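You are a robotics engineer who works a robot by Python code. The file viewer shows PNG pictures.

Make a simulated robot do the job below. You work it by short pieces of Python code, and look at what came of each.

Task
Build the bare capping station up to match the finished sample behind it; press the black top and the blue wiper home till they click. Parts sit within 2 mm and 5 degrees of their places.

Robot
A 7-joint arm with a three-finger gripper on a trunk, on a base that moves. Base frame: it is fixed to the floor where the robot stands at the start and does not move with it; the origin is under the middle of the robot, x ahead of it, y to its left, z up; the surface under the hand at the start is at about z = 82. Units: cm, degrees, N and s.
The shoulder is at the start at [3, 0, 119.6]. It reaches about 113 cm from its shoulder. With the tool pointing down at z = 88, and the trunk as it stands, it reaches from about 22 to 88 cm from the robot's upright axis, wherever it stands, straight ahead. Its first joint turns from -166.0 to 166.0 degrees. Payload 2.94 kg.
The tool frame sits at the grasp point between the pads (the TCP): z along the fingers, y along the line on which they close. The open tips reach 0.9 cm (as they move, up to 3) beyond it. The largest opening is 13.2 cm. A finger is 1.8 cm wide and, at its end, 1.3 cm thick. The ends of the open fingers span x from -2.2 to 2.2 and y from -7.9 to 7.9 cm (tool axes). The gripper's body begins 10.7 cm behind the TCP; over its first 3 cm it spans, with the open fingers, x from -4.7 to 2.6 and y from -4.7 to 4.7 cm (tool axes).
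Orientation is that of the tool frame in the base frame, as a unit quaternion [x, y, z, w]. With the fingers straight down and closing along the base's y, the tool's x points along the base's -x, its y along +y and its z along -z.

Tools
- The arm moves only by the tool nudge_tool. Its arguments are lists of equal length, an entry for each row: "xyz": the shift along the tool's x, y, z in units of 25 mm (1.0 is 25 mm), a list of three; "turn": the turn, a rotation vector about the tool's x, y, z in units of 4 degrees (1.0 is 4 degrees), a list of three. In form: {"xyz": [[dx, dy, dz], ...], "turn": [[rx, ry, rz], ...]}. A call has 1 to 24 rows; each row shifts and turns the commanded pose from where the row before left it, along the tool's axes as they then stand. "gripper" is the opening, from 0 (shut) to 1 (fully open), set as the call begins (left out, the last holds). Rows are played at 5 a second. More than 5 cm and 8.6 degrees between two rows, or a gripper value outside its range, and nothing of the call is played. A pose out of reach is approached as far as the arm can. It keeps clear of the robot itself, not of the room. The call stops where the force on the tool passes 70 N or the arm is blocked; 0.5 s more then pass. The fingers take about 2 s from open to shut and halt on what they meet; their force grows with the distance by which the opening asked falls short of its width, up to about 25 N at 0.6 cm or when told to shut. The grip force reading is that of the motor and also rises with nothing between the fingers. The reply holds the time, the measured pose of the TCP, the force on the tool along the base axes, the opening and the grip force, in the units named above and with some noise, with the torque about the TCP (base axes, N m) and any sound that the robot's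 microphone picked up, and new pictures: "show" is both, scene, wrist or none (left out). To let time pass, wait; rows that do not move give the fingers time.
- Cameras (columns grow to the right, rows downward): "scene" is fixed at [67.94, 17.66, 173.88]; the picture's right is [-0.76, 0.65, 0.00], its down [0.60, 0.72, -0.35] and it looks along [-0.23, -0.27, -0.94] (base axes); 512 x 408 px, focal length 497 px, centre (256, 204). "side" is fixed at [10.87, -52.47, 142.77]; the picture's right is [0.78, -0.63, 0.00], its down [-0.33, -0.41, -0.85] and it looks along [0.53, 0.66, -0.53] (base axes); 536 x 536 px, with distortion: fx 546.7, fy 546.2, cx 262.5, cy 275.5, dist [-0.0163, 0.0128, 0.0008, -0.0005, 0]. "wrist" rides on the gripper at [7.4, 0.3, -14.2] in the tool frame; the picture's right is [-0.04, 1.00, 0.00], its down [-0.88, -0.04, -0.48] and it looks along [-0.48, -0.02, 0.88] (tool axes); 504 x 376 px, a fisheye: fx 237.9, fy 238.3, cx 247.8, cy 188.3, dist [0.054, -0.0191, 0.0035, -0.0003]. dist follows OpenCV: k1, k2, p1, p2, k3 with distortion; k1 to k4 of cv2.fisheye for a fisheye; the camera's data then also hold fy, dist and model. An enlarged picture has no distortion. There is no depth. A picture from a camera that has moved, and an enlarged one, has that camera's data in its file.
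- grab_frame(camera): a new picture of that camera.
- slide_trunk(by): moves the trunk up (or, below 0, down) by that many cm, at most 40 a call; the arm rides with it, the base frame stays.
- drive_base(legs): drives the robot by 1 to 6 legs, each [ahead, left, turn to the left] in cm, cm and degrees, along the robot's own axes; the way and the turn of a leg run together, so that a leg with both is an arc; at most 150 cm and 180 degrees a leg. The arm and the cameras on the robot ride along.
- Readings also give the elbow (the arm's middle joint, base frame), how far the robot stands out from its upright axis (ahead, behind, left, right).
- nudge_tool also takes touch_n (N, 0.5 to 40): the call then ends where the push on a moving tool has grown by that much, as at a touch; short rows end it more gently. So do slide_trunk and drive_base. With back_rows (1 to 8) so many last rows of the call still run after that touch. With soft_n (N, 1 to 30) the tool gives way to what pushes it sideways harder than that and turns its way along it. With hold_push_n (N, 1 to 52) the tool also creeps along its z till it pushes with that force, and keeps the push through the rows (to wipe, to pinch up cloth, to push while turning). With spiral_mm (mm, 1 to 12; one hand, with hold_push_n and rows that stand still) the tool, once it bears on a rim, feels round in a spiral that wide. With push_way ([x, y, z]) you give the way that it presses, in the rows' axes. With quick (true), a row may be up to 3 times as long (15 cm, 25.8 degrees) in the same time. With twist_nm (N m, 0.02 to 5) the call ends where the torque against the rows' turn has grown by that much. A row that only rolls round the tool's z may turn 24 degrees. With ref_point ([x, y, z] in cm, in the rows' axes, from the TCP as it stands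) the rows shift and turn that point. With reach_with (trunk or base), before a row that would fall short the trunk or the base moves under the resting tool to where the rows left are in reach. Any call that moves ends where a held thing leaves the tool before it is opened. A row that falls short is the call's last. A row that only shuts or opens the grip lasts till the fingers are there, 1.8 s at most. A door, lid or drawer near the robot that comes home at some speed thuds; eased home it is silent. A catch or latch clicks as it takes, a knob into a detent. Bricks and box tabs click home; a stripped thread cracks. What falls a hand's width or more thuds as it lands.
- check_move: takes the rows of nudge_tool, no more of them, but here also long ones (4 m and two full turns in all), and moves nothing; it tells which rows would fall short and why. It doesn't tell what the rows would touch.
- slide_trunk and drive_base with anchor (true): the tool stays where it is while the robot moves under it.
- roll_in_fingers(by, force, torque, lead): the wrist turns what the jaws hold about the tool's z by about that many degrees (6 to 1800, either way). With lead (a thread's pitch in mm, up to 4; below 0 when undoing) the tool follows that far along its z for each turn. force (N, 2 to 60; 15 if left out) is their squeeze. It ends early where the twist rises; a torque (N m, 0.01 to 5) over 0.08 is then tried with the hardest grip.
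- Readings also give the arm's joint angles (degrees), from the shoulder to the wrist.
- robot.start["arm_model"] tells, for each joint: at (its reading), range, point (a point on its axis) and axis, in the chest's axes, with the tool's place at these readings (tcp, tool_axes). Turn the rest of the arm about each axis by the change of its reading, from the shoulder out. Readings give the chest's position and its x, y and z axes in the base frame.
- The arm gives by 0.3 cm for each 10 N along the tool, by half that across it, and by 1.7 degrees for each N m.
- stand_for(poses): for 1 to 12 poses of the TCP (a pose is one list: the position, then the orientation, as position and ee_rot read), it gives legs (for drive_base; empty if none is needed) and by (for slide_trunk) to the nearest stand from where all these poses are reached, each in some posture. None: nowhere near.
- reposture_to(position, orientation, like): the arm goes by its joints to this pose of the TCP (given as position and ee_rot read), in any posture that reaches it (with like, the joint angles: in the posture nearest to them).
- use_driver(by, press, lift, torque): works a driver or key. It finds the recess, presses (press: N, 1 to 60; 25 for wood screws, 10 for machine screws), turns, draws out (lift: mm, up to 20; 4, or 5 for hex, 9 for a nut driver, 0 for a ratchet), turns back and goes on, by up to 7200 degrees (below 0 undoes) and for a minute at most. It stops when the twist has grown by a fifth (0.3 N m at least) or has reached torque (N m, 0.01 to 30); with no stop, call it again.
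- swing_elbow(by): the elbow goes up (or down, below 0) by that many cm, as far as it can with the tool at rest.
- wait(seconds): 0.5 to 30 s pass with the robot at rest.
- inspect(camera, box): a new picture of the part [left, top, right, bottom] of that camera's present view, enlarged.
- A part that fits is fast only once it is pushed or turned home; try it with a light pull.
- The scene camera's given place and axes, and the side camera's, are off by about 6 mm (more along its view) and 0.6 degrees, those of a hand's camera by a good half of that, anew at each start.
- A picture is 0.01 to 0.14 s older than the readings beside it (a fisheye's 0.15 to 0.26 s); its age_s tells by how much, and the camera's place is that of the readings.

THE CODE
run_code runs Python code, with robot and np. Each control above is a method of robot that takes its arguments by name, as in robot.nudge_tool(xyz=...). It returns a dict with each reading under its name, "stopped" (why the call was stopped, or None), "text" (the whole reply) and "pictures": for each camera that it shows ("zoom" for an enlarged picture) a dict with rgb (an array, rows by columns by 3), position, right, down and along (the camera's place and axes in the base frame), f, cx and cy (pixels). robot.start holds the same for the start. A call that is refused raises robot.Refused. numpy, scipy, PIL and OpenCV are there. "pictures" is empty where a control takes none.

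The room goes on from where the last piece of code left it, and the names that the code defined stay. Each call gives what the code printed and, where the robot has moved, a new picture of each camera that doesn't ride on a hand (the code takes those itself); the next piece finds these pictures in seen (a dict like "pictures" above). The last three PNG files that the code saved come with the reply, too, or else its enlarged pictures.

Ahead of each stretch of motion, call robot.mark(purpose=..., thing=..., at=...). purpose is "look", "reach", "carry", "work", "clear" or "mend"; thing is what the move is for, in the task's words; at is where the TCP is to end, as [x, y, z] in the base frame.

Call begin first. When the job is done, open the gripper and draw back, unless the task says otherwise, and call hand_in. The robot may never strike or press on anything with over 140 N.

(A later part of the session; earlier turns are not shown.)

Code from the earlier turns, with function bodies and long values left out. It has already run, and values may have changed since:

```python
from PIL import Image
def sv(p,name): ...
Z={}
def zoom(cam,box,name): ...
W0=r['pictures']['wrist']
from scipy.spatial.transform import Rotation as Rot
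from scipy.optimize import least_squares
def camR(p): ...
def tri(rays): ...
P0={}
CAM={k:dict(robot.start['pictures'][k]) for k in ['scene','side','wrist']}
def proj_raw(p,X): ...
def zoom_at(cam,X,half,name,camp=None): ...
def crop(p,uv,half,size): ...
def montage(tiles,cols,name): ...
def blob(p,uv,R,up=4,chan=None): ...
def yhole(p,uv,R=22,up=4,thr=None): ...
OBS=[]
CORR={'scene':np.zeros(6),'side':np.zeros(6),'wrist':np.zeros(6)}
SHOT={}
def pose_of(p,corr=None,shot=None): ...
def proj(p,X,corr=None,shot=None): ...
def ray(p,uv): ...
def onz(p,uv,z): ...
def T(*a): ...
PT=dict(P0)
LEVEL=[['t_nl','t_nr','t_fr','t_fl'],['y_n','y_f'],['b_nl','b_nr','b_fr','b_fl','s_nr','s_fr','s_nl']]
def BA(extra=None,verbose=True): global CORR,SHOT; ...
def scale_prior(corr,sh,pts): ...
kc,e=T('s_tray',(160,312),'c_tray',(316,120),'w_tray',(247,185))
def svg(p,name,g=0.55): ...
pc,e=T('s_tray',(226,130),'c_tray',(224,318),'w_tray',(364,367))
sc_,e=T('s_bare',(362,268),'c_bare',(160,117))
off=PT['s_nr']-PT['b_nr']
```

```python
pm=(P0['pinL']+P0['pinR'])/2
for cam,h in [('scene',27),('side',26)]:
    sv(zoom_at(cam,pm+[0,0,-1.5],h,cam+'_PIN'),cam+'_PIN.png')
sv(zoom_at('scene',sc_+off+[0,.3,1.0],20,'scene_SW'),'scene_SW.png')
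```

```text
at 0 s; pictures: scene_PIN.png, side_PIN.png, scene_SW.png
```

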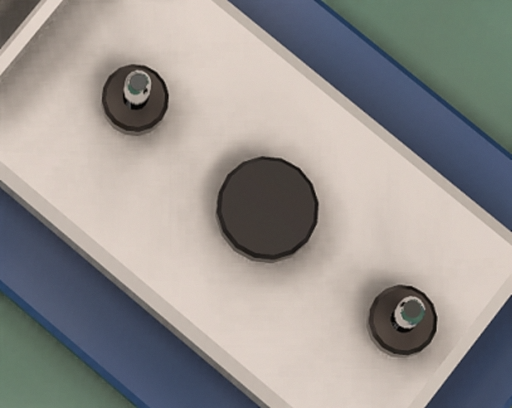

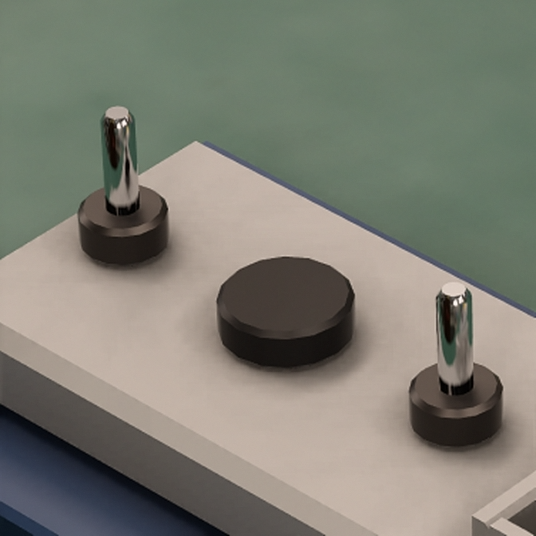

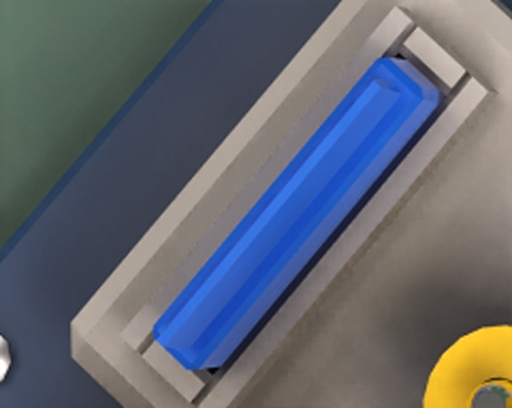

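```python
M={
'pinL':[('scene_PIN',(412,311)),('side_PIN',(117,113))],
'pinR':[('scene_S',(433.5,295)),('side_S',(97,86)),('scene_PIN',(138,82)),('side_PIN',(453,289.5))],
'disc':[('scene_PIN',(268,207)),('side_PIN',(286,294))],
'slot1':[('scene_S',(331,38)),('side_S',(210,403))],
'slot2':[('scene_S',(403,97)),('side_S',(120,353))],
'slot3':[('scene_S',(214,328)),('side_S',(368,180))],
'slot4':[('scene_S',(140,267)),('side_S',(457,226))],
'peg':[('scene_Y',(279,209)),('side_Y',(278,276)),('wrist_Y',(265,258))],
'k1':[('scene_K',(364,60)),('side_K',(219,416)),('wrist_K',(198,171))],
'k2':[('scene_K',(441,214)),('side_K',(79,254)),('wrist_K',(333,194))],
'k3':[('scene_K',(222,319)),('side_K',(329,157)),('wrist_K',(294,341))],
'k4':[('scene_K',(146,162)),('side_K',(475,313)),('wrist_K',(167,321))],
'wn':[('scene_W',(342,83)),('side_W',(223,243)),('wrist_W',(237,240))],
'wf':[('scene_W',(208,220)),('side_W',(363,82)),('wrist_W',(270,366))],
'p1':[('scene_P',(370,63)),('side_P',(237,405)),('wrist_P',(227,203))],
'p2':[('scene_P',(437,200)),('side_P',(112,290)),('wrist_P',(307,213))],
'p3':[('scene_P',(233,311)),('side_P',(329,206)),('wrist_P',(280,305))],
'p4':[('scene_P',(166,175)),('side_P',(457,318)),('wrist_P',(201,296))],
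'y1':[('scene_Y',(351,96)),('side_Y',(237,429)),('wrist_Y',(204,154))],
'y2':[('scene_Y',(419,229)),('side_Y',(72,284)),('wrist_Y',(354,171))],
'y3':[('scene_Y',(217,337)),('side_Y',(309,178)),('wrist_Y',(320,332))],
'y4':[('scene_Y',(151,204)),('side_Y',(478,317)),('wrist_Y',(178,318))],
}
Q={}
def retri(verbose=True):
    for k,o in M.items():
        x,e=tri([ray(n,uv) for n,uv in o]); Q[k]=x
        if verbose: print(k,x,np.array(e))
retri()
def rect(pre):
    P=np.array([Q[pre+str(i)] for i in (1,2,3,4)]); c=P.mean(0)
    a=(P[3]+P[2]-P[0]-P[1])/2; b=(P[1]+P[2]-P[0]-P[3])/2
    print(pre,c,'L',np.linalg.norm(a),np.degrees(np.arctan2(a[1],a[0])),'W',np.linalg.norm(b),np.degrees(np.arctan2(b[1],b[0]))-90); return c
for pre in ['slot','k','p','y']: rect(pre)
for a,b in [('pinL','pinR'),('wf','wn')]:
    d=Q[a]-Q[b]; print(a,(Q[a]+Q[b])/2,np.linalg.norm(d),np.degrees(np.arctan2(d[1],d[0])))
def zat(p,uv,xy):
    o,d=ray(p,uv); t=(np.array(xy[:2])-o[:2])@d[:2]/(d[:2]@d[:2]); x=o+t*d; return round(x[2],3),round(np.linalg.norm(x[:2]-np.array(xy[:2])),3)
print('slot foot',zat('side_S',(210,457),Q['slot1']))
print('pad foot',zat('side_P',(234,444),Q['p1']+[-.08,-.05,0]))
print('yellow foot',zat('side_Y',(231,471),Q['y1']+[-.1,-.07,0]))
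print('black wall bottom',zat('side_K',(217,448),Q['k1']),zat('side_K',(214,467),Q['k1']))
print('sample blade',zat('side_SW',(224,231),off+(Q['slot1']+Q['slot2'])/2+.55*np.array([.984,.178,0])))
print('sample pin',zat('side_SW',(94,156),Q['pinR']+off),'ear top',zat('side_SW',(91,201),Q['pinR']+off))
print('washer top',zat('side_S',(101,202),Q['pinR']))
```

```text
pinL [54.913 16.464 87.672] [0.004 0.004]
pinR [56.305  8.569 87.703] [0.012 0.013 0.012 0.009]
disc [55.605 12.499 85.696] [0.006 0.006]
slot1 [54.502  3.734 85.923] [0.01 0.01]
slot2 [54.207  5.367 85.93 ] [0.006 0.006]
slot3 [59.398  6.333 85.901] [0.022 0.022]
slot4 [59.703  4.691 85.904] [0.01 0.01]
peg [ 72.081 -19.654  84.484] [0.016 0.02  0.024]
k1 [ 57.031 -19.15   84.737] [0.035 0.052 0.074]
k2 [ 57.813 -15.649  84.786] [0.009 0.011 0.012]
k3 [ 62.25  -16.622  84.798] [0.01  0.014 0.007]
k4 [ 61.485 -20.107  84.761] [0.006 0.01  0.011]
wn [ 59.529 -23.146  86.685] [0.006 0.015 0.019]
wf [ 63.442 -22.436  86.682] [0.004 0.014 0.011]
p1 [ 69.316 -12.486  83.518] [0.011 0.03  0.036]
p2 [ 69.803 -10.057  83.482] [0.021 0.031 0.032]
p3 [ 73.252 -10.665  83.453] [0.012 0.014 0.013]
p4 [ 72.807 -13.096  83.448] [0.012 0.026 0.034]
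y1 [ 68.645 -21.369  83.902] [0.026 0.058 0.075]
y2 [ 69.455 -16.944  83.847] [0.022 0.054 0.035]
y3 [ 75.519 -17.955  83.884] [0.006 0.01  0.008]
y4 [ 74.782 -22.352  83.85 ] [0.015 0.04  0.033]
slot [56.952  5.031 85.915] L 5.283989054239717 10.486809470468888 W 1.6644667268752527 10.382539648746132
k [ 59.645 -17.882  84.771] L 4.548880914045257 -12.245811577854314 W 3.5781955356844004 -12.491496015719306
p [ 71.295 -11.576  83.475] L 3.523147503970166 -9.95235505151134 W 2.4742175453658275 -10.856411783873412
y [ 72.1   -19.655  83.871] L 6.180560623866625 -9.27943125441334 W 4.47840108733813 -9.945878246464417
pinL [55.609 12.516 87.687] 8.016969636040123 99.99810627574216
wf [ 61.485 -22.791  86.683] 3.9769132465925763 10.285099307965952
slot foot (np.float64(84.977), np.float64(0.002))
pad foot (np.float64(83.017), np.float64(0.044))
yellow foot (np.float64(83.058), np.float64(0.038))
black wall bottom (np.float64(84.156), np.float64(0.007)) (np.float64(83.765), np.float64(0.003))
sample blade (np.float64(88.792), np.float64(0.074))
sample pin (np.float64(87.7), np.float64(0.001)) ear top (np.float64(86.919), np.float64(0.003))
washer top (np.float64(85.656), np.float64(0.01))
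at 0 s; pictures: none, as the robot has not moved
```

```python
R0=Rot.from_quat([0,1,0,0])
def Ryaw(psi): return Rot.from_euler('z',psi,degrees=True)*R0
def yaw_of(R): 
    y=R.as_matrix()[:,1]; return np.degrees(np.arctan2(-y[0],y[1]))
cmd={'p':np.array(robot.start['position'],float),'R':Rot.from_quat(robot.start['ee_rot'])}
LOG=[]
def bez(C,t):
    C=[np.array(c,float) for c in C]
    while len(C)>1: C=[(1-t)*a+t*b for a,b in zip(C[:-1],C[1:])]
    return C[0]
def plan(ctrl,R1,n=None,vmax=3.6,wmax=7.0,rot_span=(0,1)):
    C=[cmd['p']]+list(ctrl); ts=np.linspace(0,1,400); P=np.array([bez(C,t) for t in ts])
    s=np.r_[0,np.cumsum(np.linalg.norm(np.diff(P,axis=0),axis=1))]; L=s[-1]
    rv=(R1*cmd['R'].inv()).as_rotvec()
    for N in ([n] if n else range(2,25)):
        u=np.linspace(0,1,N+1); e=0.5-0.5*np.cos(np.pi*u)
        ps=np.array([np.interp(e*L,s,P[:,j]) for j in range(3)]).T if L>1e-6 else np.tile(P[0],(N+1,1))
        f=np.clip((e-rot_span[0])/(rot_span[1]-rot_span[0]),0,1)
        if np.diff(e).max()*L<=vmax and np.diff(f).max()*np.degrees(np.linalg.norm(rv))<=wmax: break
    return [(ps[i],Rot.from_rotvec(rv*f[i])*cmd['R']) for i in range(1,N+1)]
def rows_of(poses):
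    p,R=cmd['p'],cmd['R']; xyz=[];turn=[]
    for p1,R1 in poses:
        xyz.append((R.inv().apply(p1-p)/2.5).tolist()); turn.append((np.degrees((R.inv()*R1).as_rotvec())/4).tolist()); p,R=p1,R1
    return xyz,turn
def play(poses,gap=None,**kw):
    global last
    xyz,turn=rows_of(poses)
    if gap is not None: kw['gripper']=float(gap/13.2)
    r=robot.nudge_tool(xyz=xyz,turn=turn,**kw); last=r
    cmd['p'],cmd['R']=np.array(poses[-1][0]),poses[-1][1]
    Rm=Rot.from_quat(r['ee_rot'])
    LOG.append((cmd['p'].copy(),cmd['R'],r))
    print(r['text']); print('>> cmd',cmd['p'],'meas-cmd',np.array(r['position'])-cmd['p'],'rot err',np.degrees((Rm*cmd['R'].inv()).as_rotvec()),'stopped',r['stopped'])
    return r
def hold(n): return [(cmd['p'].copy(),cmd['R'])]*n
print(robot.grab_frame(camera='wrist')['text'])
def pose7(p,psi): return list(map(float,p))+list(map(float,Ryaw(psi).as_quat()))
poses=[pose7([72.1,-19.66,86],-9.8),pose7([55.6,12.5,89],-79.75),pose7([59.6,-17.9,86.5],-12.4),pose7([71.3,-11.6,86],-10.3),pose7([61.5,-22.8,87],10.25),pose7([56.95,5.0,89],10.25)]
print(robot.stand_for(poses=poses))
ps=plan([[62,-20.5,112],[72.1,-19.66,104],[72.1,-19.66,91]],Ryaw(-9.8)); print(len(ps))
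xyz,turn=rows_of(ps+[(np.array(q[:3]),Rot.from_quat(q[3:])) for q in poses])
print(robot.check_move(xyz=xyz,turn=turn))
```

```text
taken
{'stopped': None, 'text': 'legs: [[7.5, 0.0, 0.0]]\nby: 0.0', 'legs': [[7.5, 0.0, 0.0]], 'by': 0.0, 'pictures': {}}
19
Traceback (most recent call last):
  File "code15", line 43, in <module>
    print(robot.check_move(xyz=xyz,turn=turn))
          ~~~~~~~~~~~~~~~~^^^^^^^^^^^^^^^^^^^
Refused: xyz must be a list of 1 to 24 entries
at 0 s; pictures: scene, side
```

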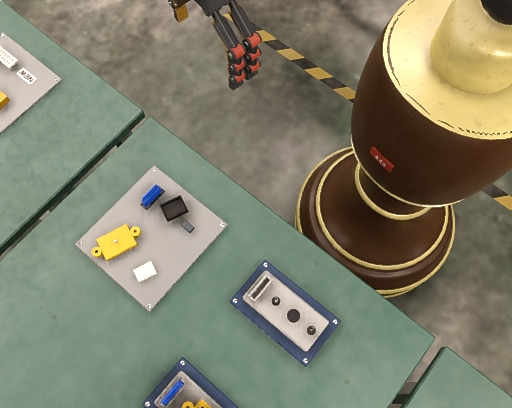

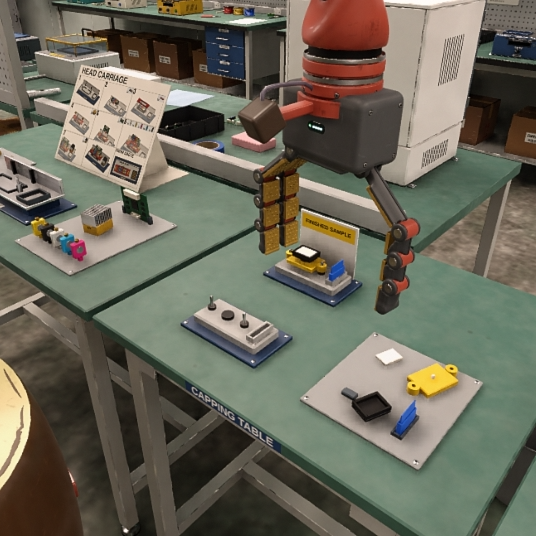

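```python
xyz,turn=rows_of([(np.array(q[:3]),Rot.from_quat(q[3:])) for q in poses])
print(robot.check_move(xyz=xyz,turn=turn)['text'])
for q in poses: print(q[:3],robot.stand_for(poses=[q])['text'].replace('\n',' '))
xyz,turn=rows_of(ps+[(np.array([72.1,-19.66,z]),Ryaw(-9.8)) for z in (88,85)])
print(robot.check_move(xyz=xyz,turn=turn)['text'])
zoom('side',[245,165,335,265],'side_F2'); zoom('side',[350,210,440,320],'side_F1'); zoom('scene',[205,20,285,95],'scene_F')
for n in ['side_F2','side_F1','scene_F']: Z[n]=dict(Z[n]); Z[n]['cam']=n.split('_')[0]
```

```text
every row is in reach
[72.1, -19.66, 86.0] legs: [[7.5, 0.0, 0.0]] by: 0.0
[55.6, 12.5, 89.0] legs: [] by: 0.0
[59.6, -17.9, 86.5] legs: [] by: 0.0
[71.3, -11.6, 86.0] legs: [] by: 0.0
[61.5, -22.8, 87.0] legs: [] by: 0.0
[56.95, 5.0, 89.0] legs: [] by: 0.0
every row is in reach
side_F2 (536, 536, 3) {'position': array([ 10.87, -52.47, 142.77]), 'right': array([ 0.776, -0.631,  0.   ]), 'down': array([-0.335, -0.412, -0.848]), 'along': array([ 0.534,  0.658, -0.531]), 'f': 2920.1, 'cx': 120.9, 'cy': 591.9, 'age_s': 0.102}
side_F1 (536, 536, 3) {'position': array([ 10.87, -52.47, 142.77]), 'right': array([ 0.776, -0.631,  0.   ]), 'down': array([-0.335, -0.412, -0.848]), 'along': array([ 0.534,  0.658, -0.531]), 'f': 2656.0, 'cx': -377.0, 'cy': 319.4, 'age_s': 0.102}
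scene_F (408, 512, 3) {'position': array([ 67.94,  17.66, 173.88]), 'right': array([-0.764,  0.646,  0.   ]), 'down': array([ 0.605,  0.716, -0.349]), 'along': array([-0.225, -0.267, -0.937]), 'f': 2704.5, 'cx': 315.8, 'cy': 1001.0, 'age_s': 0.095}
at 0 s; pictures: scene, side, side_F2.png, side_F1.png, scene_F.png
```

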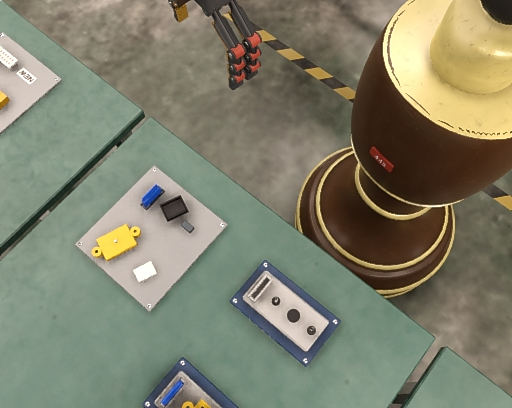

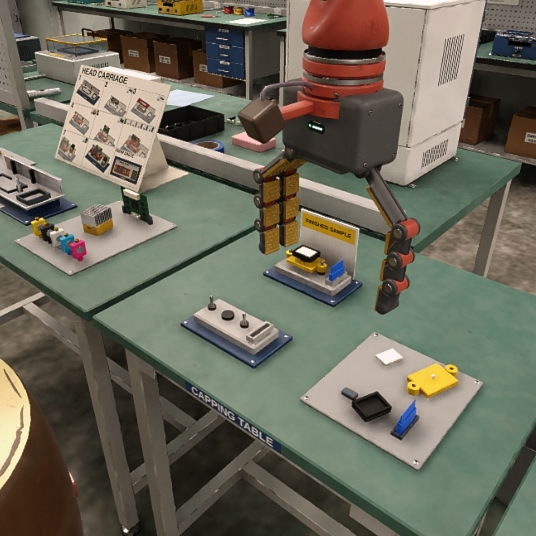

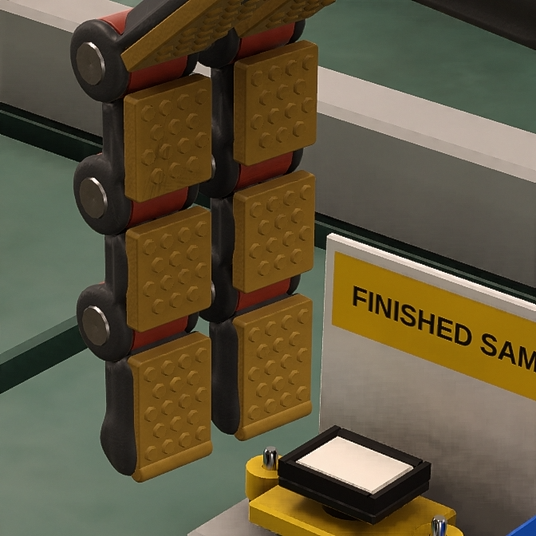

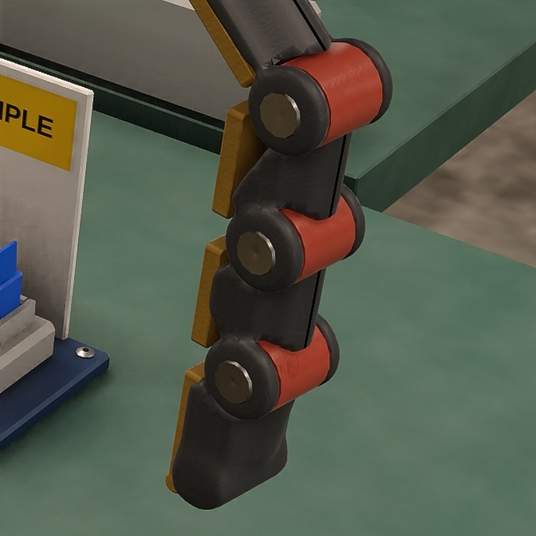

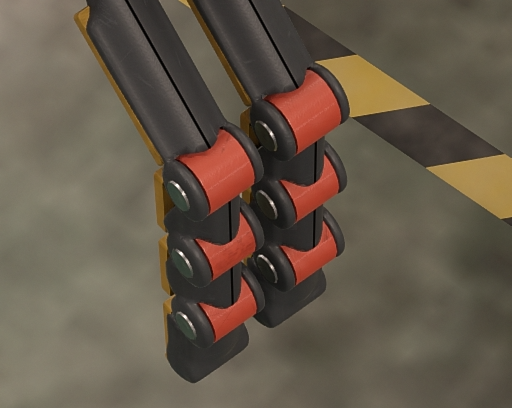

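```python
def zb(cam,box,name,shot=None,g=None,save=True):
    p=dict(robot.inspect(camera=cam,box=box)['pictures']['zoom']); p['cam']=cam
    if shot and cam=='wrist': p['shot']=shot
    Z[name]=p
    if save: (svg(p,name+'.png',g) if g else sv(p,name+'.png'))
    return p
zb('wrist',[335,145,400,215],'wrist_F2','w0'); zb('wrist',[105,170,170,235],'wrist_F1','w0'); zb('side',[255,215,310,260],'side_F3');
```

```text
at 0 s; pictures: wrist_F2.png, wrist_F1.png, side_F3.png
```

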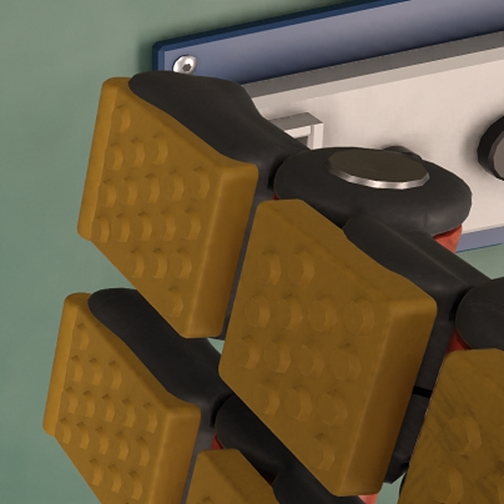

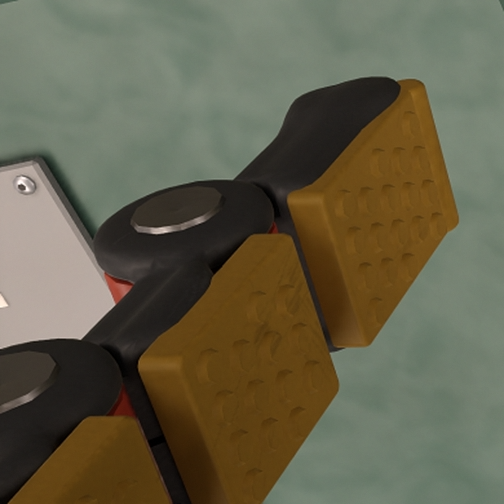

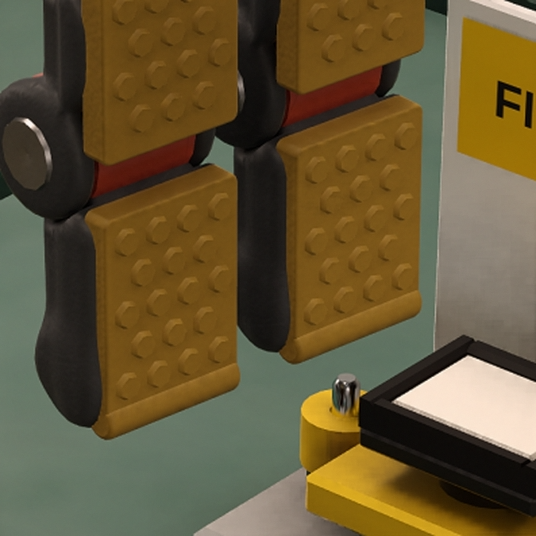

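```python
p0=np.array(robot.start['position']); Rs=Rot.from_quat(robot.start['ee_rot'])
def tl(x,p=p0,R=Rs): return R.inv().apply(x-p)
print('cam in tool',tl(np.array(W0['position'])), Rs.inv().apply(camR(W0).T))
for k,a in {'capA':('side_F3',(21,154),'wrist_F2',(378,165)),'capT':('side_F1',(232,382),'wrist_F1',(177,206)),
 'A+':('side_F3',(107,437),'wrist_F2',(104,79)),'A-':('side_F3',(239,385),'wrist_F2',(78,233)),
 'B+':('side_F3',(296,362),'wrist_F2',(66,295)),'B-':('side_F3',(421,314),'wrist_F2',(43,431))}.items():
    x,e=T(*a); print(k,x,tl(x),e)
```

```text
cam in tool [  7.139   0.23  -14.416] [[-0.043  0.999 -0.001]
 [-0.878 -0.039 -0.477]
 [-0.477 -0.02   0.879]]
capA [ 41.331 -14.156 118.264] [ 2.004  8.004 -2.51 ] [0.004 0.004]
capT [ 42.66  -29.877 118.255] [ 0.675 -7.717 -2.504] [0.014 0.014]
A+ [ 41.49  -15.381 115.39 ] [1.839 6.779 0.364] [0.002 0.002]
A- [ 43.319 -15.356 115.357] [0.01  6.804 0.393] [0.004 0.004]
B+ [ 44.102 -15.375 115.371] [-0.773  6.785  0.378] [0.006 0.006]
B- [ 45.996 -15.317 115.292] [-2.667  6.843  0.453] [0.019 0.019]
at 0 s; pictures: none, as the robot has not moved
```

```python
robot.mark(purpose='reach',thing='yellow plate',at=[72.0,-19.66,86.0])
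ps=plan([[60,-20.7,112],[71.9,-19.7,102],[71.9,-19.7,90]],Ryaw(-9.8),vmax=4.2)
r=play(ps,gap=6.4,show='wrist'); sv(r['pictures']['wrist'],'w1.png')
w=r['pictures']['wrist']; Rm=Rot.from_quat(r['ee_rot']); print(tl(np.array(w['position']),np.array(r['position']),Rm),Rm.inv().apply(camR(w).T),w['age_s'])
```

```text
clock: 4.3
position: [71.83, -19.75, 90.4]
ee_rot: [0.084, 0.997, 0.0, 0.0]
ft_force: [-0.5, -0.5, -0.1]
moment: [0.01, -0.02, -0.02]
finger_gap: 6.38
gripper_force: 0.1
joint angles: [16.1, 43.3, 20.7, 67.5, 0.1, 48.1, -6.5]
elbow: [38.88, -9.86, 141.88]
joints allow a turn about the tool's z of: [170.0, -160.0]
trunk travel left (down, up): [-26.0, 28.0]
robot x, y, heading: [0.2, 0.1, 0.2]
stands out: [78.0, 27.0, 27.3, 27.0]
chest position: [0.79, -0.13, 119.59]
chest axes: [[1.0, 0.0, -0.0061], [0.0, 1.0, 0.0007], [0.0061, -0.0007, 1.0]]
>> cmd [ 71.9 -19.7  90. ] meas-cmd [-0.07 -0.05  0.4 ] rot err [0.    0.    0.168] stopped None
[  7.341   0.225 -14.25 ] [[-0.044  0.999  0.001]
 [-0.878 -0.038 -0.476]
 [-0.476 -0.022  0.879]] 0.225
at 4 s; pictures: scene, side, w1.png
```

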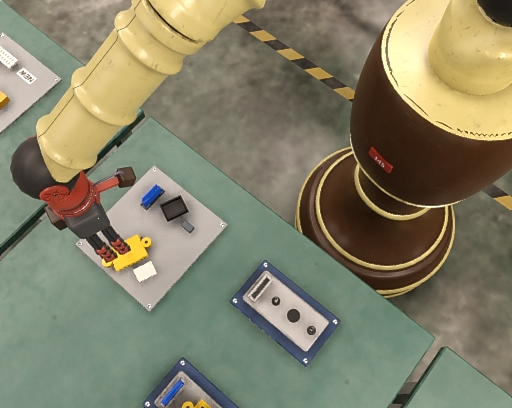

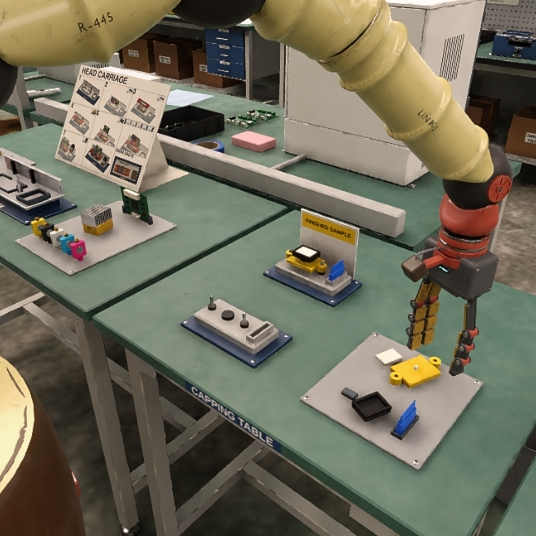

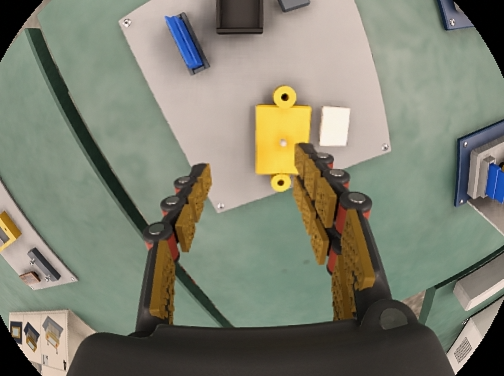

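```python
W1=robot.grab_frame(camera='wrist')['pictures']['wrist']; print(W1['position'],w['position'])
zb('wrist',[245,80,360,195],'w1_Y','w1'); zb('side',[370,325,450,400],'side1_Y'); zb('scene',[95,225,165,288],'scene1_Y');
```

```text
[ 64.63 -18.3  104.65] [ 64.63 -18.3  104.65]
at 4 s; pictures: w1_Y.png, side1_Y.png, scene1_Y.png
```

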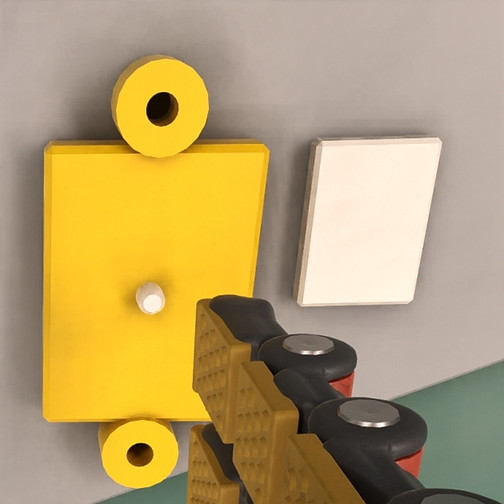

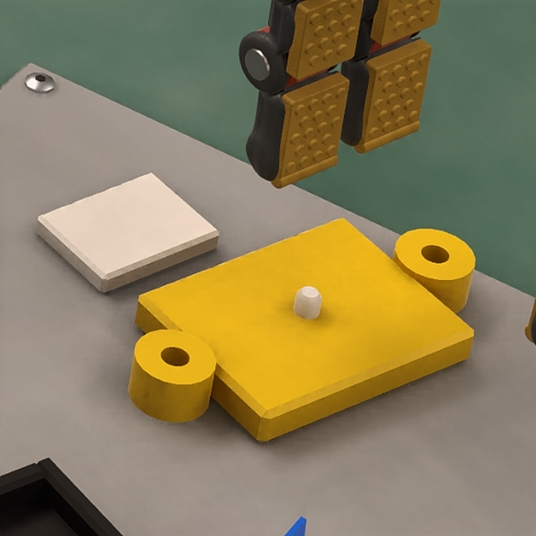

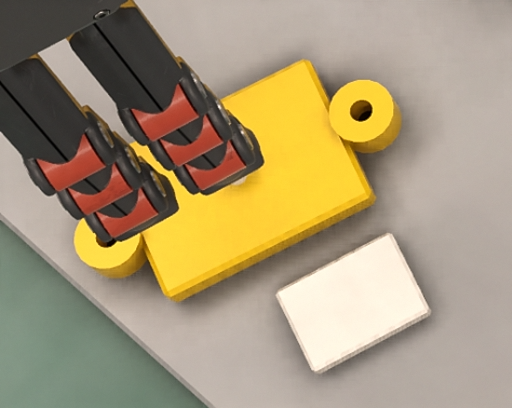

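```python
def to_given(p,cam,X,shot=None):
    q=dict(p); q['cam']=cam
    if shot: q['shot']=shot
    o,R=pose_of(q); return np.array(p['position'])+camR(p)@(R.T@(np.array(X)-o))
def zat3(cam,X,half,name,frame=None,shot=None,save=False,g=None):
    c=frame or CAM[cam]
    p=zoom_at(cam,to_given(c,cam,X,shot),half,name,c)
    if shot and cam=='wrist': p['shot']=shot
    if save: (svg(p,name+'.png',g) if g else sv(p,name+'.png'))
    return p
PEND={}
def shot_tiles(shot,frame,keys,half=40):
    tiles=[];PEND[shot]=[]
    for k in keys:
        u,v=proj_raw(frame,to_given(frame,'wrist',PT[k]))[0]
        if not(4<u<500 and 4<v<372): continue
        try: p=zat3('wrist',PT[k],half,f'{shot}_{k}',frame,shot)
        except robot.Refused as e: print(k,e); continue
        uv=proj(p,PT[k])[0]; PEND[shot].append((k,uv)); tiles.append((k,crop(p,uv,60,240)))
    montage(tiles,4,f'm_{shot}.png')
SCR=['t_nl','t_nr','t_fr','t_fl','b_nl','b_nr','b_fr','b_fl','s_nr','s_fr','s_nl']
shot_tiles('w1',W1,SCR)
zb('wrist',[160,150,225,215],'w1_F1','w1'); zb('side',[435,335,485,385],'side1_F1');
```

```text
at 4 s; pictures: m_w1.png, w1_F1.png, side1_F1.png
```

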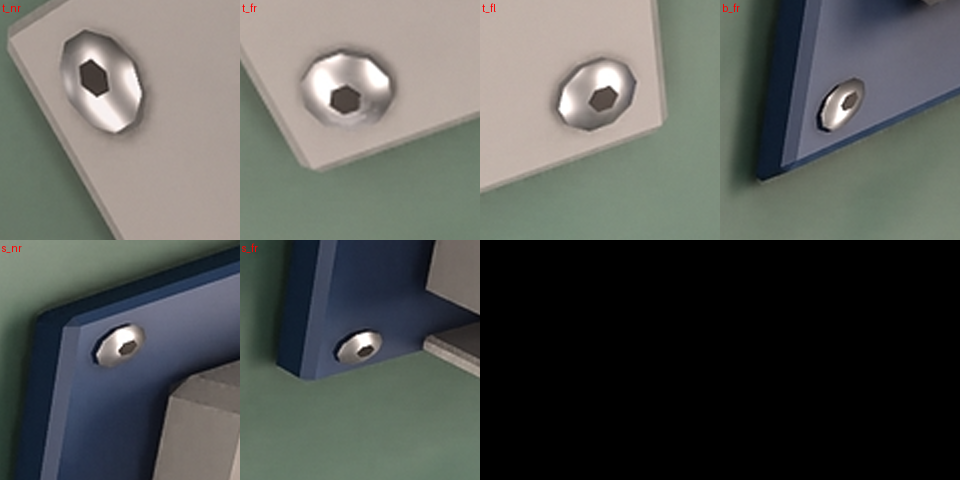

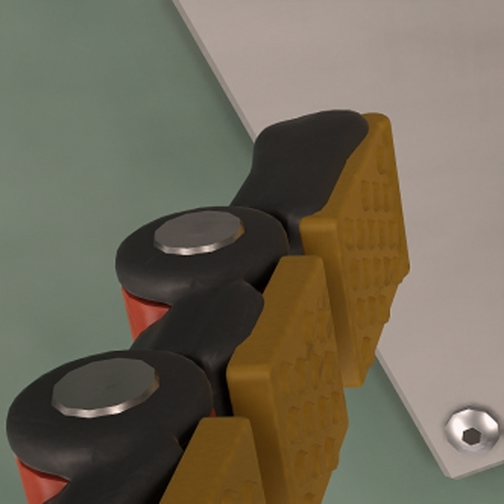

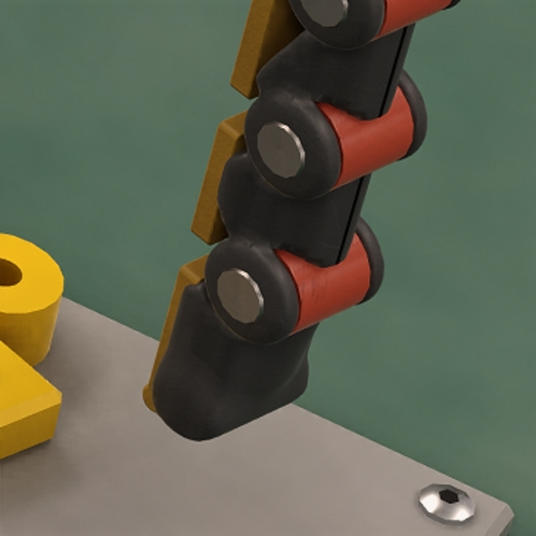

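```python
def add_clicks(shot,cl):
    for i,((k,uv0),c) in enumerate(zip(PEND[shot],cl)):
        if c is None: continue
        p=Z[f'{shot}_{k}']; uv=uv0+(np.array(c)-[(i%4)*240,(i//4)*240]-120)/2
        uv2,ar=blob(p,uv,20)
        if np.linalg.norm(uv2-uv)>1.2: print('keep click',k,uv2-uv); uv2=uv
        OBS.append((f'{shot}_{k}',k,uv2))
add_clicks('w1',[(94,78),(345,100),(603,99),(849,102),(127,348),(365,351)])
import inspect as _i
SIG_SHOT=np.array([.12,.12,.12,.12,.12,.12])
def BA(extra=None,verbose=True):
    global CORR,SHOT
    keys=sorted({k for _,k,_ in OBS}); shots=sorted({Z[n]['shot'] for n,_,_ in OBS if 'shot' in Z[n]}); cams=['scene','side','wrist']
    def unpack(x):
        corr={c:x[6*i:6*i+6] for i,c in enumerate(cams)}; j=18
        sh={s:x[j+6*i:j+6*i+6] for i,s in enumerate(shots)}; j+=6*len(shots)
        pts={k:x[j+3*i:j+3*i+3] for i,k in enumerate(keys)}; return corr,sh,pts
    def res(x):
        corr,sh,pts=unpack(x); r=[]
        for n,k,uv in OBS: r+=list((proj(Z[n],pts[k],corr,sh)[0]-uv)/0.5)
        for c in cams:
            s=np.array([.5,.5,.9,.5,.5,.5])*(0.55 if c=='wrist' else 1); r+=list(corr[c]/s)
        for s in shots: r+=list(sh[s]/SIG_SHOT)
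        for g in LEVEL:
            zs=np.array([pts[k][2] for k in g if k in pts]); r+=list((zs-zs.mean())/0.01)
        r+=list((pts['b_nl']+pts['b_fr']-pts['b_nr']-pts['b_fl'])/0.01); r+=list((pts['t_nl']+pts['t_fr']-pts['t_nr']-pts['t_fl'])/0.01)
        if extra: r+=list(extra(corr,sh,pts))
        return np.array(r)
    x0=np.concatenate([CORR[c] for c in cams]+[SHOT.get(s,np.zeros(6)) for s in shots]+[PT[k] for k in keys])
    s=least_squares(res,x0,loss='soft_l1',f_scale=2.0); CORR,SHOT,pts=unpack(s.x); PT.update(pts)
    cov=np.linalg.inv(s.jac.T@s.jac); sc,_,sp=unpack(np.sqrt(np.diag(cov)))
    e=s.fun[:2*len(OBS)]*0.5
    if verbose:
        print('rms px',np.sqrt(np.mean(e**2)),'max',np.abs(e).max(),OBS[np.abs(e).argmax()//2][:2])
        for c in cams: print(c,CORR[c],'+-',sc[c])
        for q in shots: print(q,SHOT[q])
        for k in ['t_fl','b_nr']: print(k,PT[k],'+-',sp[k])
        print('scale',np.linalg.norm(PT['t_nl']-PT['t_fl'])/20.4)
# finger caps as tie points
for k,o in {'capA0':[('side_F3',(21,154)),('wrist_F2',(378,165))],'capT0':[('side_F1',(232,382)),('wrist_F1',(177,206))],
            'capA1':[('side1_Y',(256.5,64.5)),('w1_Y',(309,342.5))],'capT1':[('side1_F1',(238,296)),('w1_F1',(198,228))]}.items():
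    PT[k]=tri([ray(n,uv) for n,uv in o])[0]
    for n,uv in o: OBS.append((n,k,np.array(uv,float)))
BA(); BA(scale_prior)
def tcp_from_cam(fr,Rm): return np.array(fr['position'])-Rm.apply([7.4,.3,-14.2])
R1=Ryaw(-9.7); p1=tcp_from_cam(W1,R1); p0c=tcp_from_cam(W0,Ryaw(0)); print(p0c,p1)
for k in ['capA0','capT0']: print(k,tl(PT[k],p0c,Ryaw(0)))
for k in ['capA1','capT1']: print(k,PT[k],tl(PT[k],p1,R1))
for k,a in {'A+':('side1_Y',(279,188),'w1_Y',(196,300)),'A-':('side1_Y',(342,161),'w1_Y',(193,389)),'B+':('side1_Y',(363,152),'w1_Y',(190,427)),'T+':('side1_F1',(148,409),'w1_F1',(384,115))}.items():
    x,e=T(*a); print(k,x,tl(x,p1,R1),e)
M.update({'yn':[('w1_Y',(162.5,109)),('side1_Y',(175,356)),('scene1_Y',(360,110.5))],'yf':[('w1_Y',(140,454.5)),('side1_Y',(434.5,254))],'peg1':[('w1_Y',(152,303)),('side1_Y',(309.5,292))]})
retri(False)
for k in ['yn','yf','peg1']: print(k,tri([ray(n,uv) for n,uv in M[k]]))
d=Q['yf']-Q['yn']; print(np.linalg.norm(d),np.degrees(np.arctan2(d[1],d[0]))); rect('p'); rect('y')
print('pad check',T('w1_Y',(324,146),'side1_Y',(106,273),'scene1_Y',(390,236)),T('w1_Y',(411,301),'side1_Y',(152,173),'scene1_Y',(313,368)),Q['p1'],Q['p3'])
```

```text
rms px 0.2787778028783399 max 1.9563878807176707 ('side1_Y', 'capA1')
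scene [-0.233  0.106 -0.787  0.278 -0.263 -0.259] +- [0.317 0.315 0.417 0.112 0.128 0.176]
side [ 0.141 -0.302 -0.161 -0.043 -0.154 -0.148] +- [0.278 0.299 0.358 0.049 0.154 0.104]
wrist [-0.022 -0.201  0.163 -0.067 -0.299  0.028] +- [0.228 0.243 0.349 0.099 0.124 0.169]
w0 [-0.005 -0.004 -0.038 -0.052  0.098 -0.042]
w1 [-0.022  0.005  0.012 -0.009 -0.112  0.013]
t_fl [74.072 -6.165 83.465] +- [0.294 0.26  0.377]
b_nr [52.894  1.699 83.668] +- [0.282 0.258 0.377]
scale 0.9920892378902696
rms px 0.2770102174577831 max 1.8990559456377696 ('side1_Y', 'capA1')
scene [-0.161  0.269 -1.234  0.272 -0.258 -0.26 ] +- [0.314 0.309 0.343 0.113 0.127 0.176]
side [ 0.067 -0.248 -0.499 -0.039 -0.155 -0.148] +- [0.275 0.301 0.314 0.049 0.153 0.104]
wrist [ 0.015 -0.209  0.205 -0.071 -0.299  0.029] +- [0.229 0.245 0.355 0.099 0.124 0.168]
w0 [-0.099 -0.024  0.046 -0.05   0.1   -0.041]
w1 [ 0.071  0.016 -0.077 -0.011 -0.115  0.013]
t_fl [74.257 -6.036 83.189] +- [0.279 0.251 0.35 ]
b_nr [52.93   1.881 83.395] +- [0.284 0.239 0.351]
scale 0.9991087463111259
[ 43.62 -22.23 115.98] [ 71.874 -19.843  90.45 ]
capA0 [ 2.367  8.127 -2.286]
capT0 [ 1.066 -7.643 -2.307]
capA1 [ 70.45  -14.862  90.878] [ 2.243  4.669 -0.428]
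capT1 [ 70.276 -23.75   90.82 ] [ 0.917 -4.12  -0.37 ]
A+ [ 70.406 -16.078  87.99 ] [2.081 3.463 2.46 ] [0.053 0.053]
A- [ 72.155 -16.421  88.12 ] [0.299 3.421 2.33 ] [0.026 0.026]
B+ [ 72.929 -16.526  88.068] [-0.481  3.447  2.382] [0.035 0.035]
T+ [ 70.72  -22.673  87.774] [ 0.661 -2.984  2.676] [0.01 0.01]
yn (array([ 67.624, -15.834,  84.184]), [np.float64(0.023138410810306854), np.float64(0.00747240956675105), np.float64(0.01905352209663053)])
yf (array([ 75.468, -17.444,  84.141]), [np.float64(0.0023882320021155336), np.float64(0.0023882320020985814)])
peg1 (array([ 71.532, -16.644,  84.553]), [np.float64(0.007439864350903475), np.float64(0.0074398643509083675)])
8.007792464311443 -11.595838452663374
p [ 71.146 -11.572  83.547] L 3.5202948014470823 -9.953516131207227 W 2.473043343769478 -10.870272087532712
y [ 71.949 -19.647  83.941] L 6.175743456385399 -9.275734197947562 W 4.476308201061656 -9.96330012884485
pad check (array([ 69.192, -12.448,  83.567]), array([0.012, 0.05 , 0.038])) (array([ 73.118, -10.668,  83.555]), array([0.034, 0.025, 0.011])) [ 69.169 -12.482  83.59 ] [ 73.102 -10.662  83.524]
at 4 s; pictures: none, as the robot has not moved
```

```python
robot.mark(purpose='reach',thing='yellow plate',at=[71.45,-16.75,85.3])
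ps=plan([[71.55,-17.4,89.8],[71.43,-16.75,88.8],[71.43,-16.75,87.0]],Ryaw(78.3),wmax=8.3)
print(len(ps))
r=play(ps,gap=11.2,show='wrist'); W2=r['pictures']['wrist']; sv(W2,'w2.png')
shot_tiles('w2',W2,SCR)
zb('side',[365,300,475,400],'side2_Y');
```

```text
17
clock: 7.9
position: [71.54, -16.71, 87.36]
ee_rot: [-0.63, 0.776, 0.001, 0.0]
ft_force: [-0.7, 0.9, 0.2]
moment: [0.01, 0.02, -0.01]
finger_gap: 11.16
gripper_force: 0.0
joint angles: [13.9, 43.9, 22.7, 68.3, 0.2, 45.0, -92.1]
elbow: [39.4, -8.93, 140.55]
joints allow a turn about the tool's z of: [260.0, -80.0]
trunk travel left (down, up): [-26.0, 28.0]
robot x, y, heading: [0.2, 0.1, 0.2]
stands out: [79.3, 27.0, 27.3, 27.0]
chest position: [0.8, -0.1, 119.59]
chest axes: [[1.0, 0.0, -0.0062], [0.0, 1.0, 0.0005], [0.0062, -0.0005, 1.0]]
>> cmd [ 71.43 -16.75  87.  ] meas-cmd [0.11 0.04 0.36] rot err [ 0.089  0.072 -0.157] stopped None
at 8 s; pictures: scene, side, w2.png, m_w2.png, side2_Y.png
```

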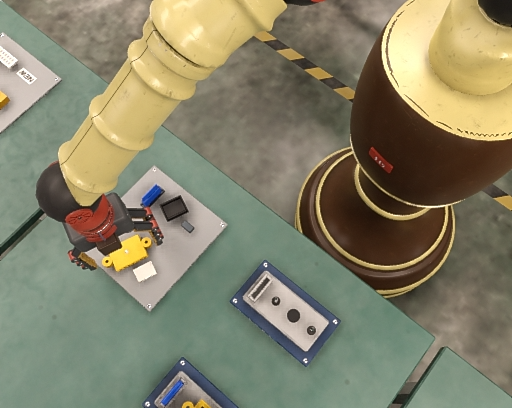

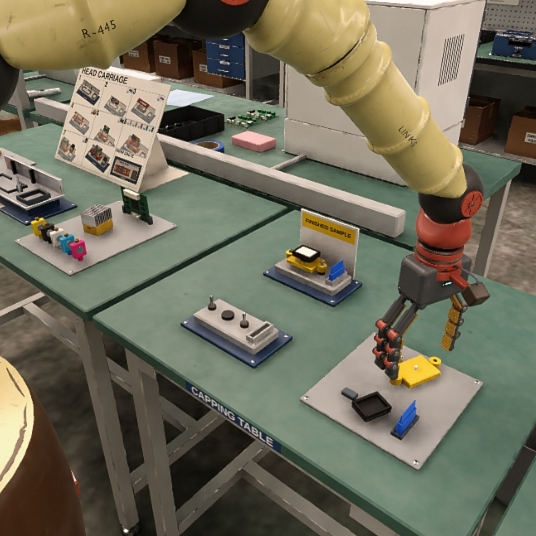

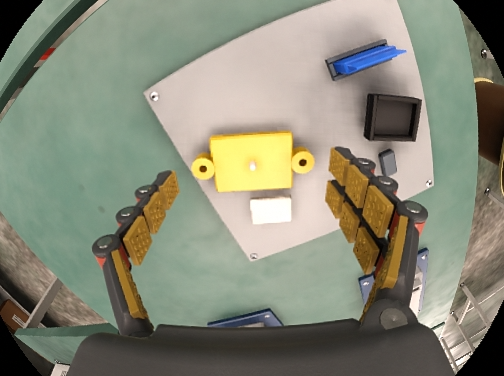

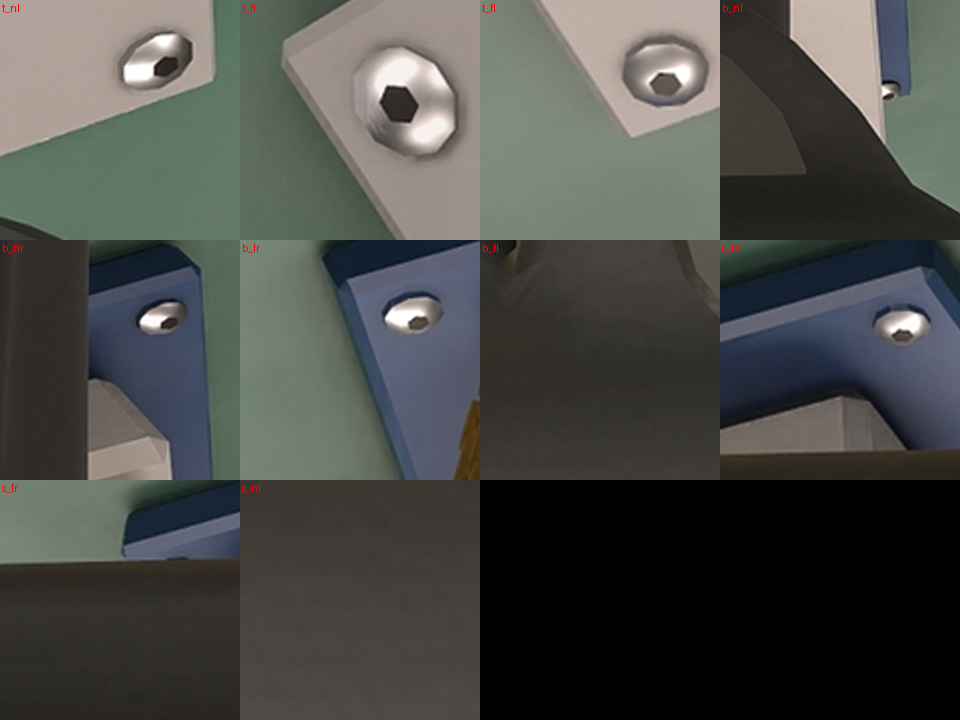

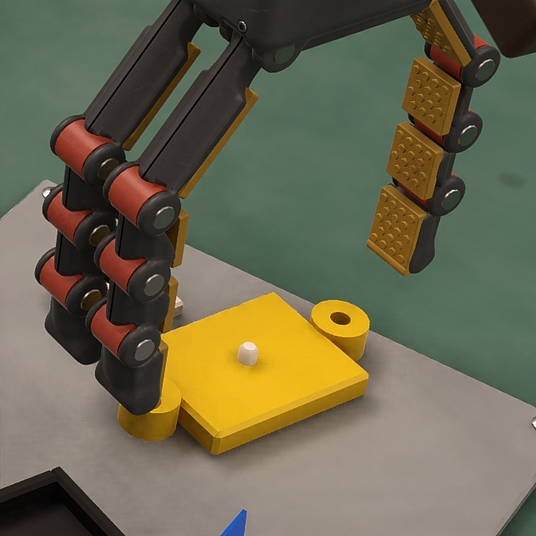

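```python
add_clicks('w2',[(165,67),(399,103),(665,83),None,(169,323),(417,323),None,(902,335),None,None])
zb('wrist',[130,140,220,230],'w2_T','w2'); zb('wrist',[288,130,383,225],'w2_A','w2')
a=zb('side',[378,352,412,390],'side2_A',save=False); b=zb('side',[434,322,470,360],'side2_T',save=False)
Image.fromarray(np.hstack([a['rgb'],b['rgb']]).astype(np.uint8)).save('side2_AT.png')
```

```text
at 8 s; pictures: w2_T.png, w2_A.png, side2_AT.png
```

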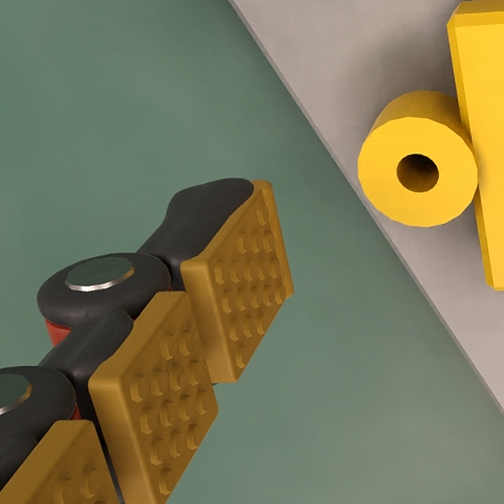

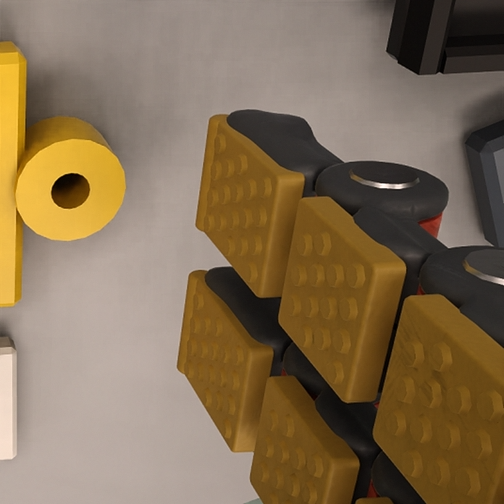

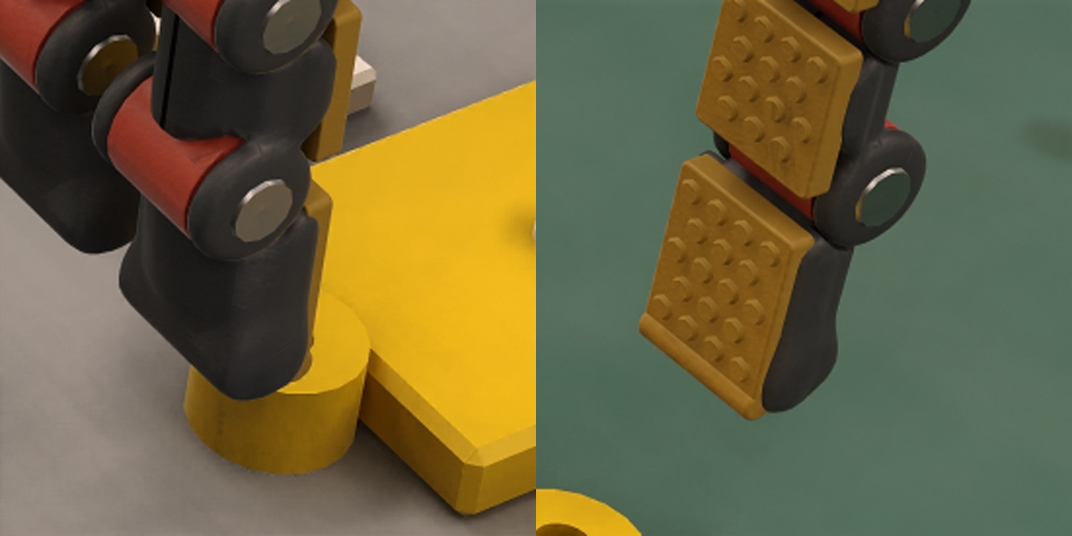

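```python
def addpt(k,o):
    PT[k]=tri([ray(n,uv) for n,uv in o])[0]
    for n,uv in o: OBS.append((n,k,np.array(uv,float)))
addpt('capA2',[('side2_A',(265,212)),('w2_A',(385,172))])
addpt('capT2',[('side2_T',(886-536,200)),('w2_T',(99,271))])
addpt('yn1',M['yn']+[('w2_A',(70.5,190.5))]); addpt('yf1',M['yf']+[('w2_T',(417.5,173))]); LEVEL[1]=['y_n','y_f','yn1','yf1']
BA(); BA(scale_prior); retri(False)
R2=Ryaw(78.2); p2=tcp_from_cam(W2,R2); print('p2',p2)
for k in ['capA0','capT0']: print(k,tl(PT[k],p0c,Ryaw(0)))
for k in ['capA1','capT1']: print(k,PT[k],tl(PT[k],p1,R1))
for k in ['capA2','capT2','yn1','yf1']: print(k,PT[k],tl(PT[k],p2,R2))
for k,a in {'T+':('side2_T',(752-536,418),'w2_T',(270,182)),'T-':('side2_T',(640-536,328),'w2_T',(294,293))}.items():
    x,e=T(*a); print(k,x,tl(x,p2,R2),e)
print('tray',zat('side_P',(234,444),Q['p1']+[-.08,-.05,0]),PT['t_fl'][2])
```

```text
rms px 1.280896489046036 max 13.8517952835208 ('w2_A', 'capA2')
scene [-0.297 -0.002 -0.71   0.214 -0.297 -0.321] +- [0.224 0.228 0.393 0.106 0.122 0.171]
side [ 0.268 -0.224 -0.273 -0.091 -0.177 -0.172] +- [0.22  0.282 0.323 0.045 0.149 0.101]
wrist [-0.136 -0.132  0.254 -0.042 -0.352  0.075] +- [0.11  0.174 0.293 0.078 0.113 0.166]
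w0 [-0.053  0.005 -0.068 -0.082  0.097  0.066]
w1 [ 0.004 -0.017 -0.104  0.062 -0.102  0.158]
w2 [ 0.02   0.027  0.165  0.004 -0.043 -1.082]
t_fl [74.157 -6.266 83.275] +- [0.12  0.118 0.35 ]
b_nr [52.931  1.588 83.488] +- [0.122 0.125 0.35 ]
scale 0.9933884398626048
rms px 1.2881874434975502 max 13.95383856475911 ('w2_A', 'capA2')
scene [-0.218  0.039 -1.074  0.216 -0.293 -0.323] +- [0.221 0.228 0.33  0.106 0.122 0.17 ]
side [ 0.188 -0.155 -0.65  -0.088 -0.179 -0.172] +- [0.217 0.283 0.229 0.044 0.148 0.101]
wrist [-0.179 -0.181  0.247 -0.043 -0.353  0.074] +- [0.109 0.174 0.297 0.078 0.112 0.165]
w0 [-0.148 -0.003  0.018 -0.08   0.098  0.066]
w1 [ 0.073 -0.01  -0.16   0.06  -0.108  0.157]
w2 [ 0.037  0.025  0.095 -0.    -0.044 -1.083]
t_fl [74.229 -6.222 83.081] +- [0.113 0.117 0.332]
b_nr [52.882  1.676 83.296] +- [0.121 0.116 0.333]
scale 0.9991435644251441
p2 [ 71.487 -16.808  87.36 ]
capA0 [ 2.392  7.945 -2.223]
capT0 [ 1.073 -7.832 -2.25 ]
capA1 [ 70.426 -15.075  90.802] [ 2.23   4.456 -0.352]
capT1 [ 70.267 -23.945  90.731] [ 0.892 -4.314 -0.281]
capA2 [ 64.42  -17.611  88.782] [ 2.231  6.753 -1.422]
capT2 [ 78.109 -19.169  88.712] [ 0.957 -6.965 -1.352]
yn1 [ 67.608 -16.034  84.071] [0.035 3.955 3.289]
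yf1 [ 75.43  -17.644  84.07 ] [ 0.012 -4.031  3.29 ]
T+ [ 76.913 -18.777  85.902] [ 0.818 -5.714  1.458] [0.022 0.022]
T- [ 77.341 -16.97   85.845] [-1.039 -5.763  1.515] [0.009 0.009]
tray (np.float64(82.988), np.float64(0.048)) 83.08089004634208
at 8 s; pictures: none, as the robot has not moved
```

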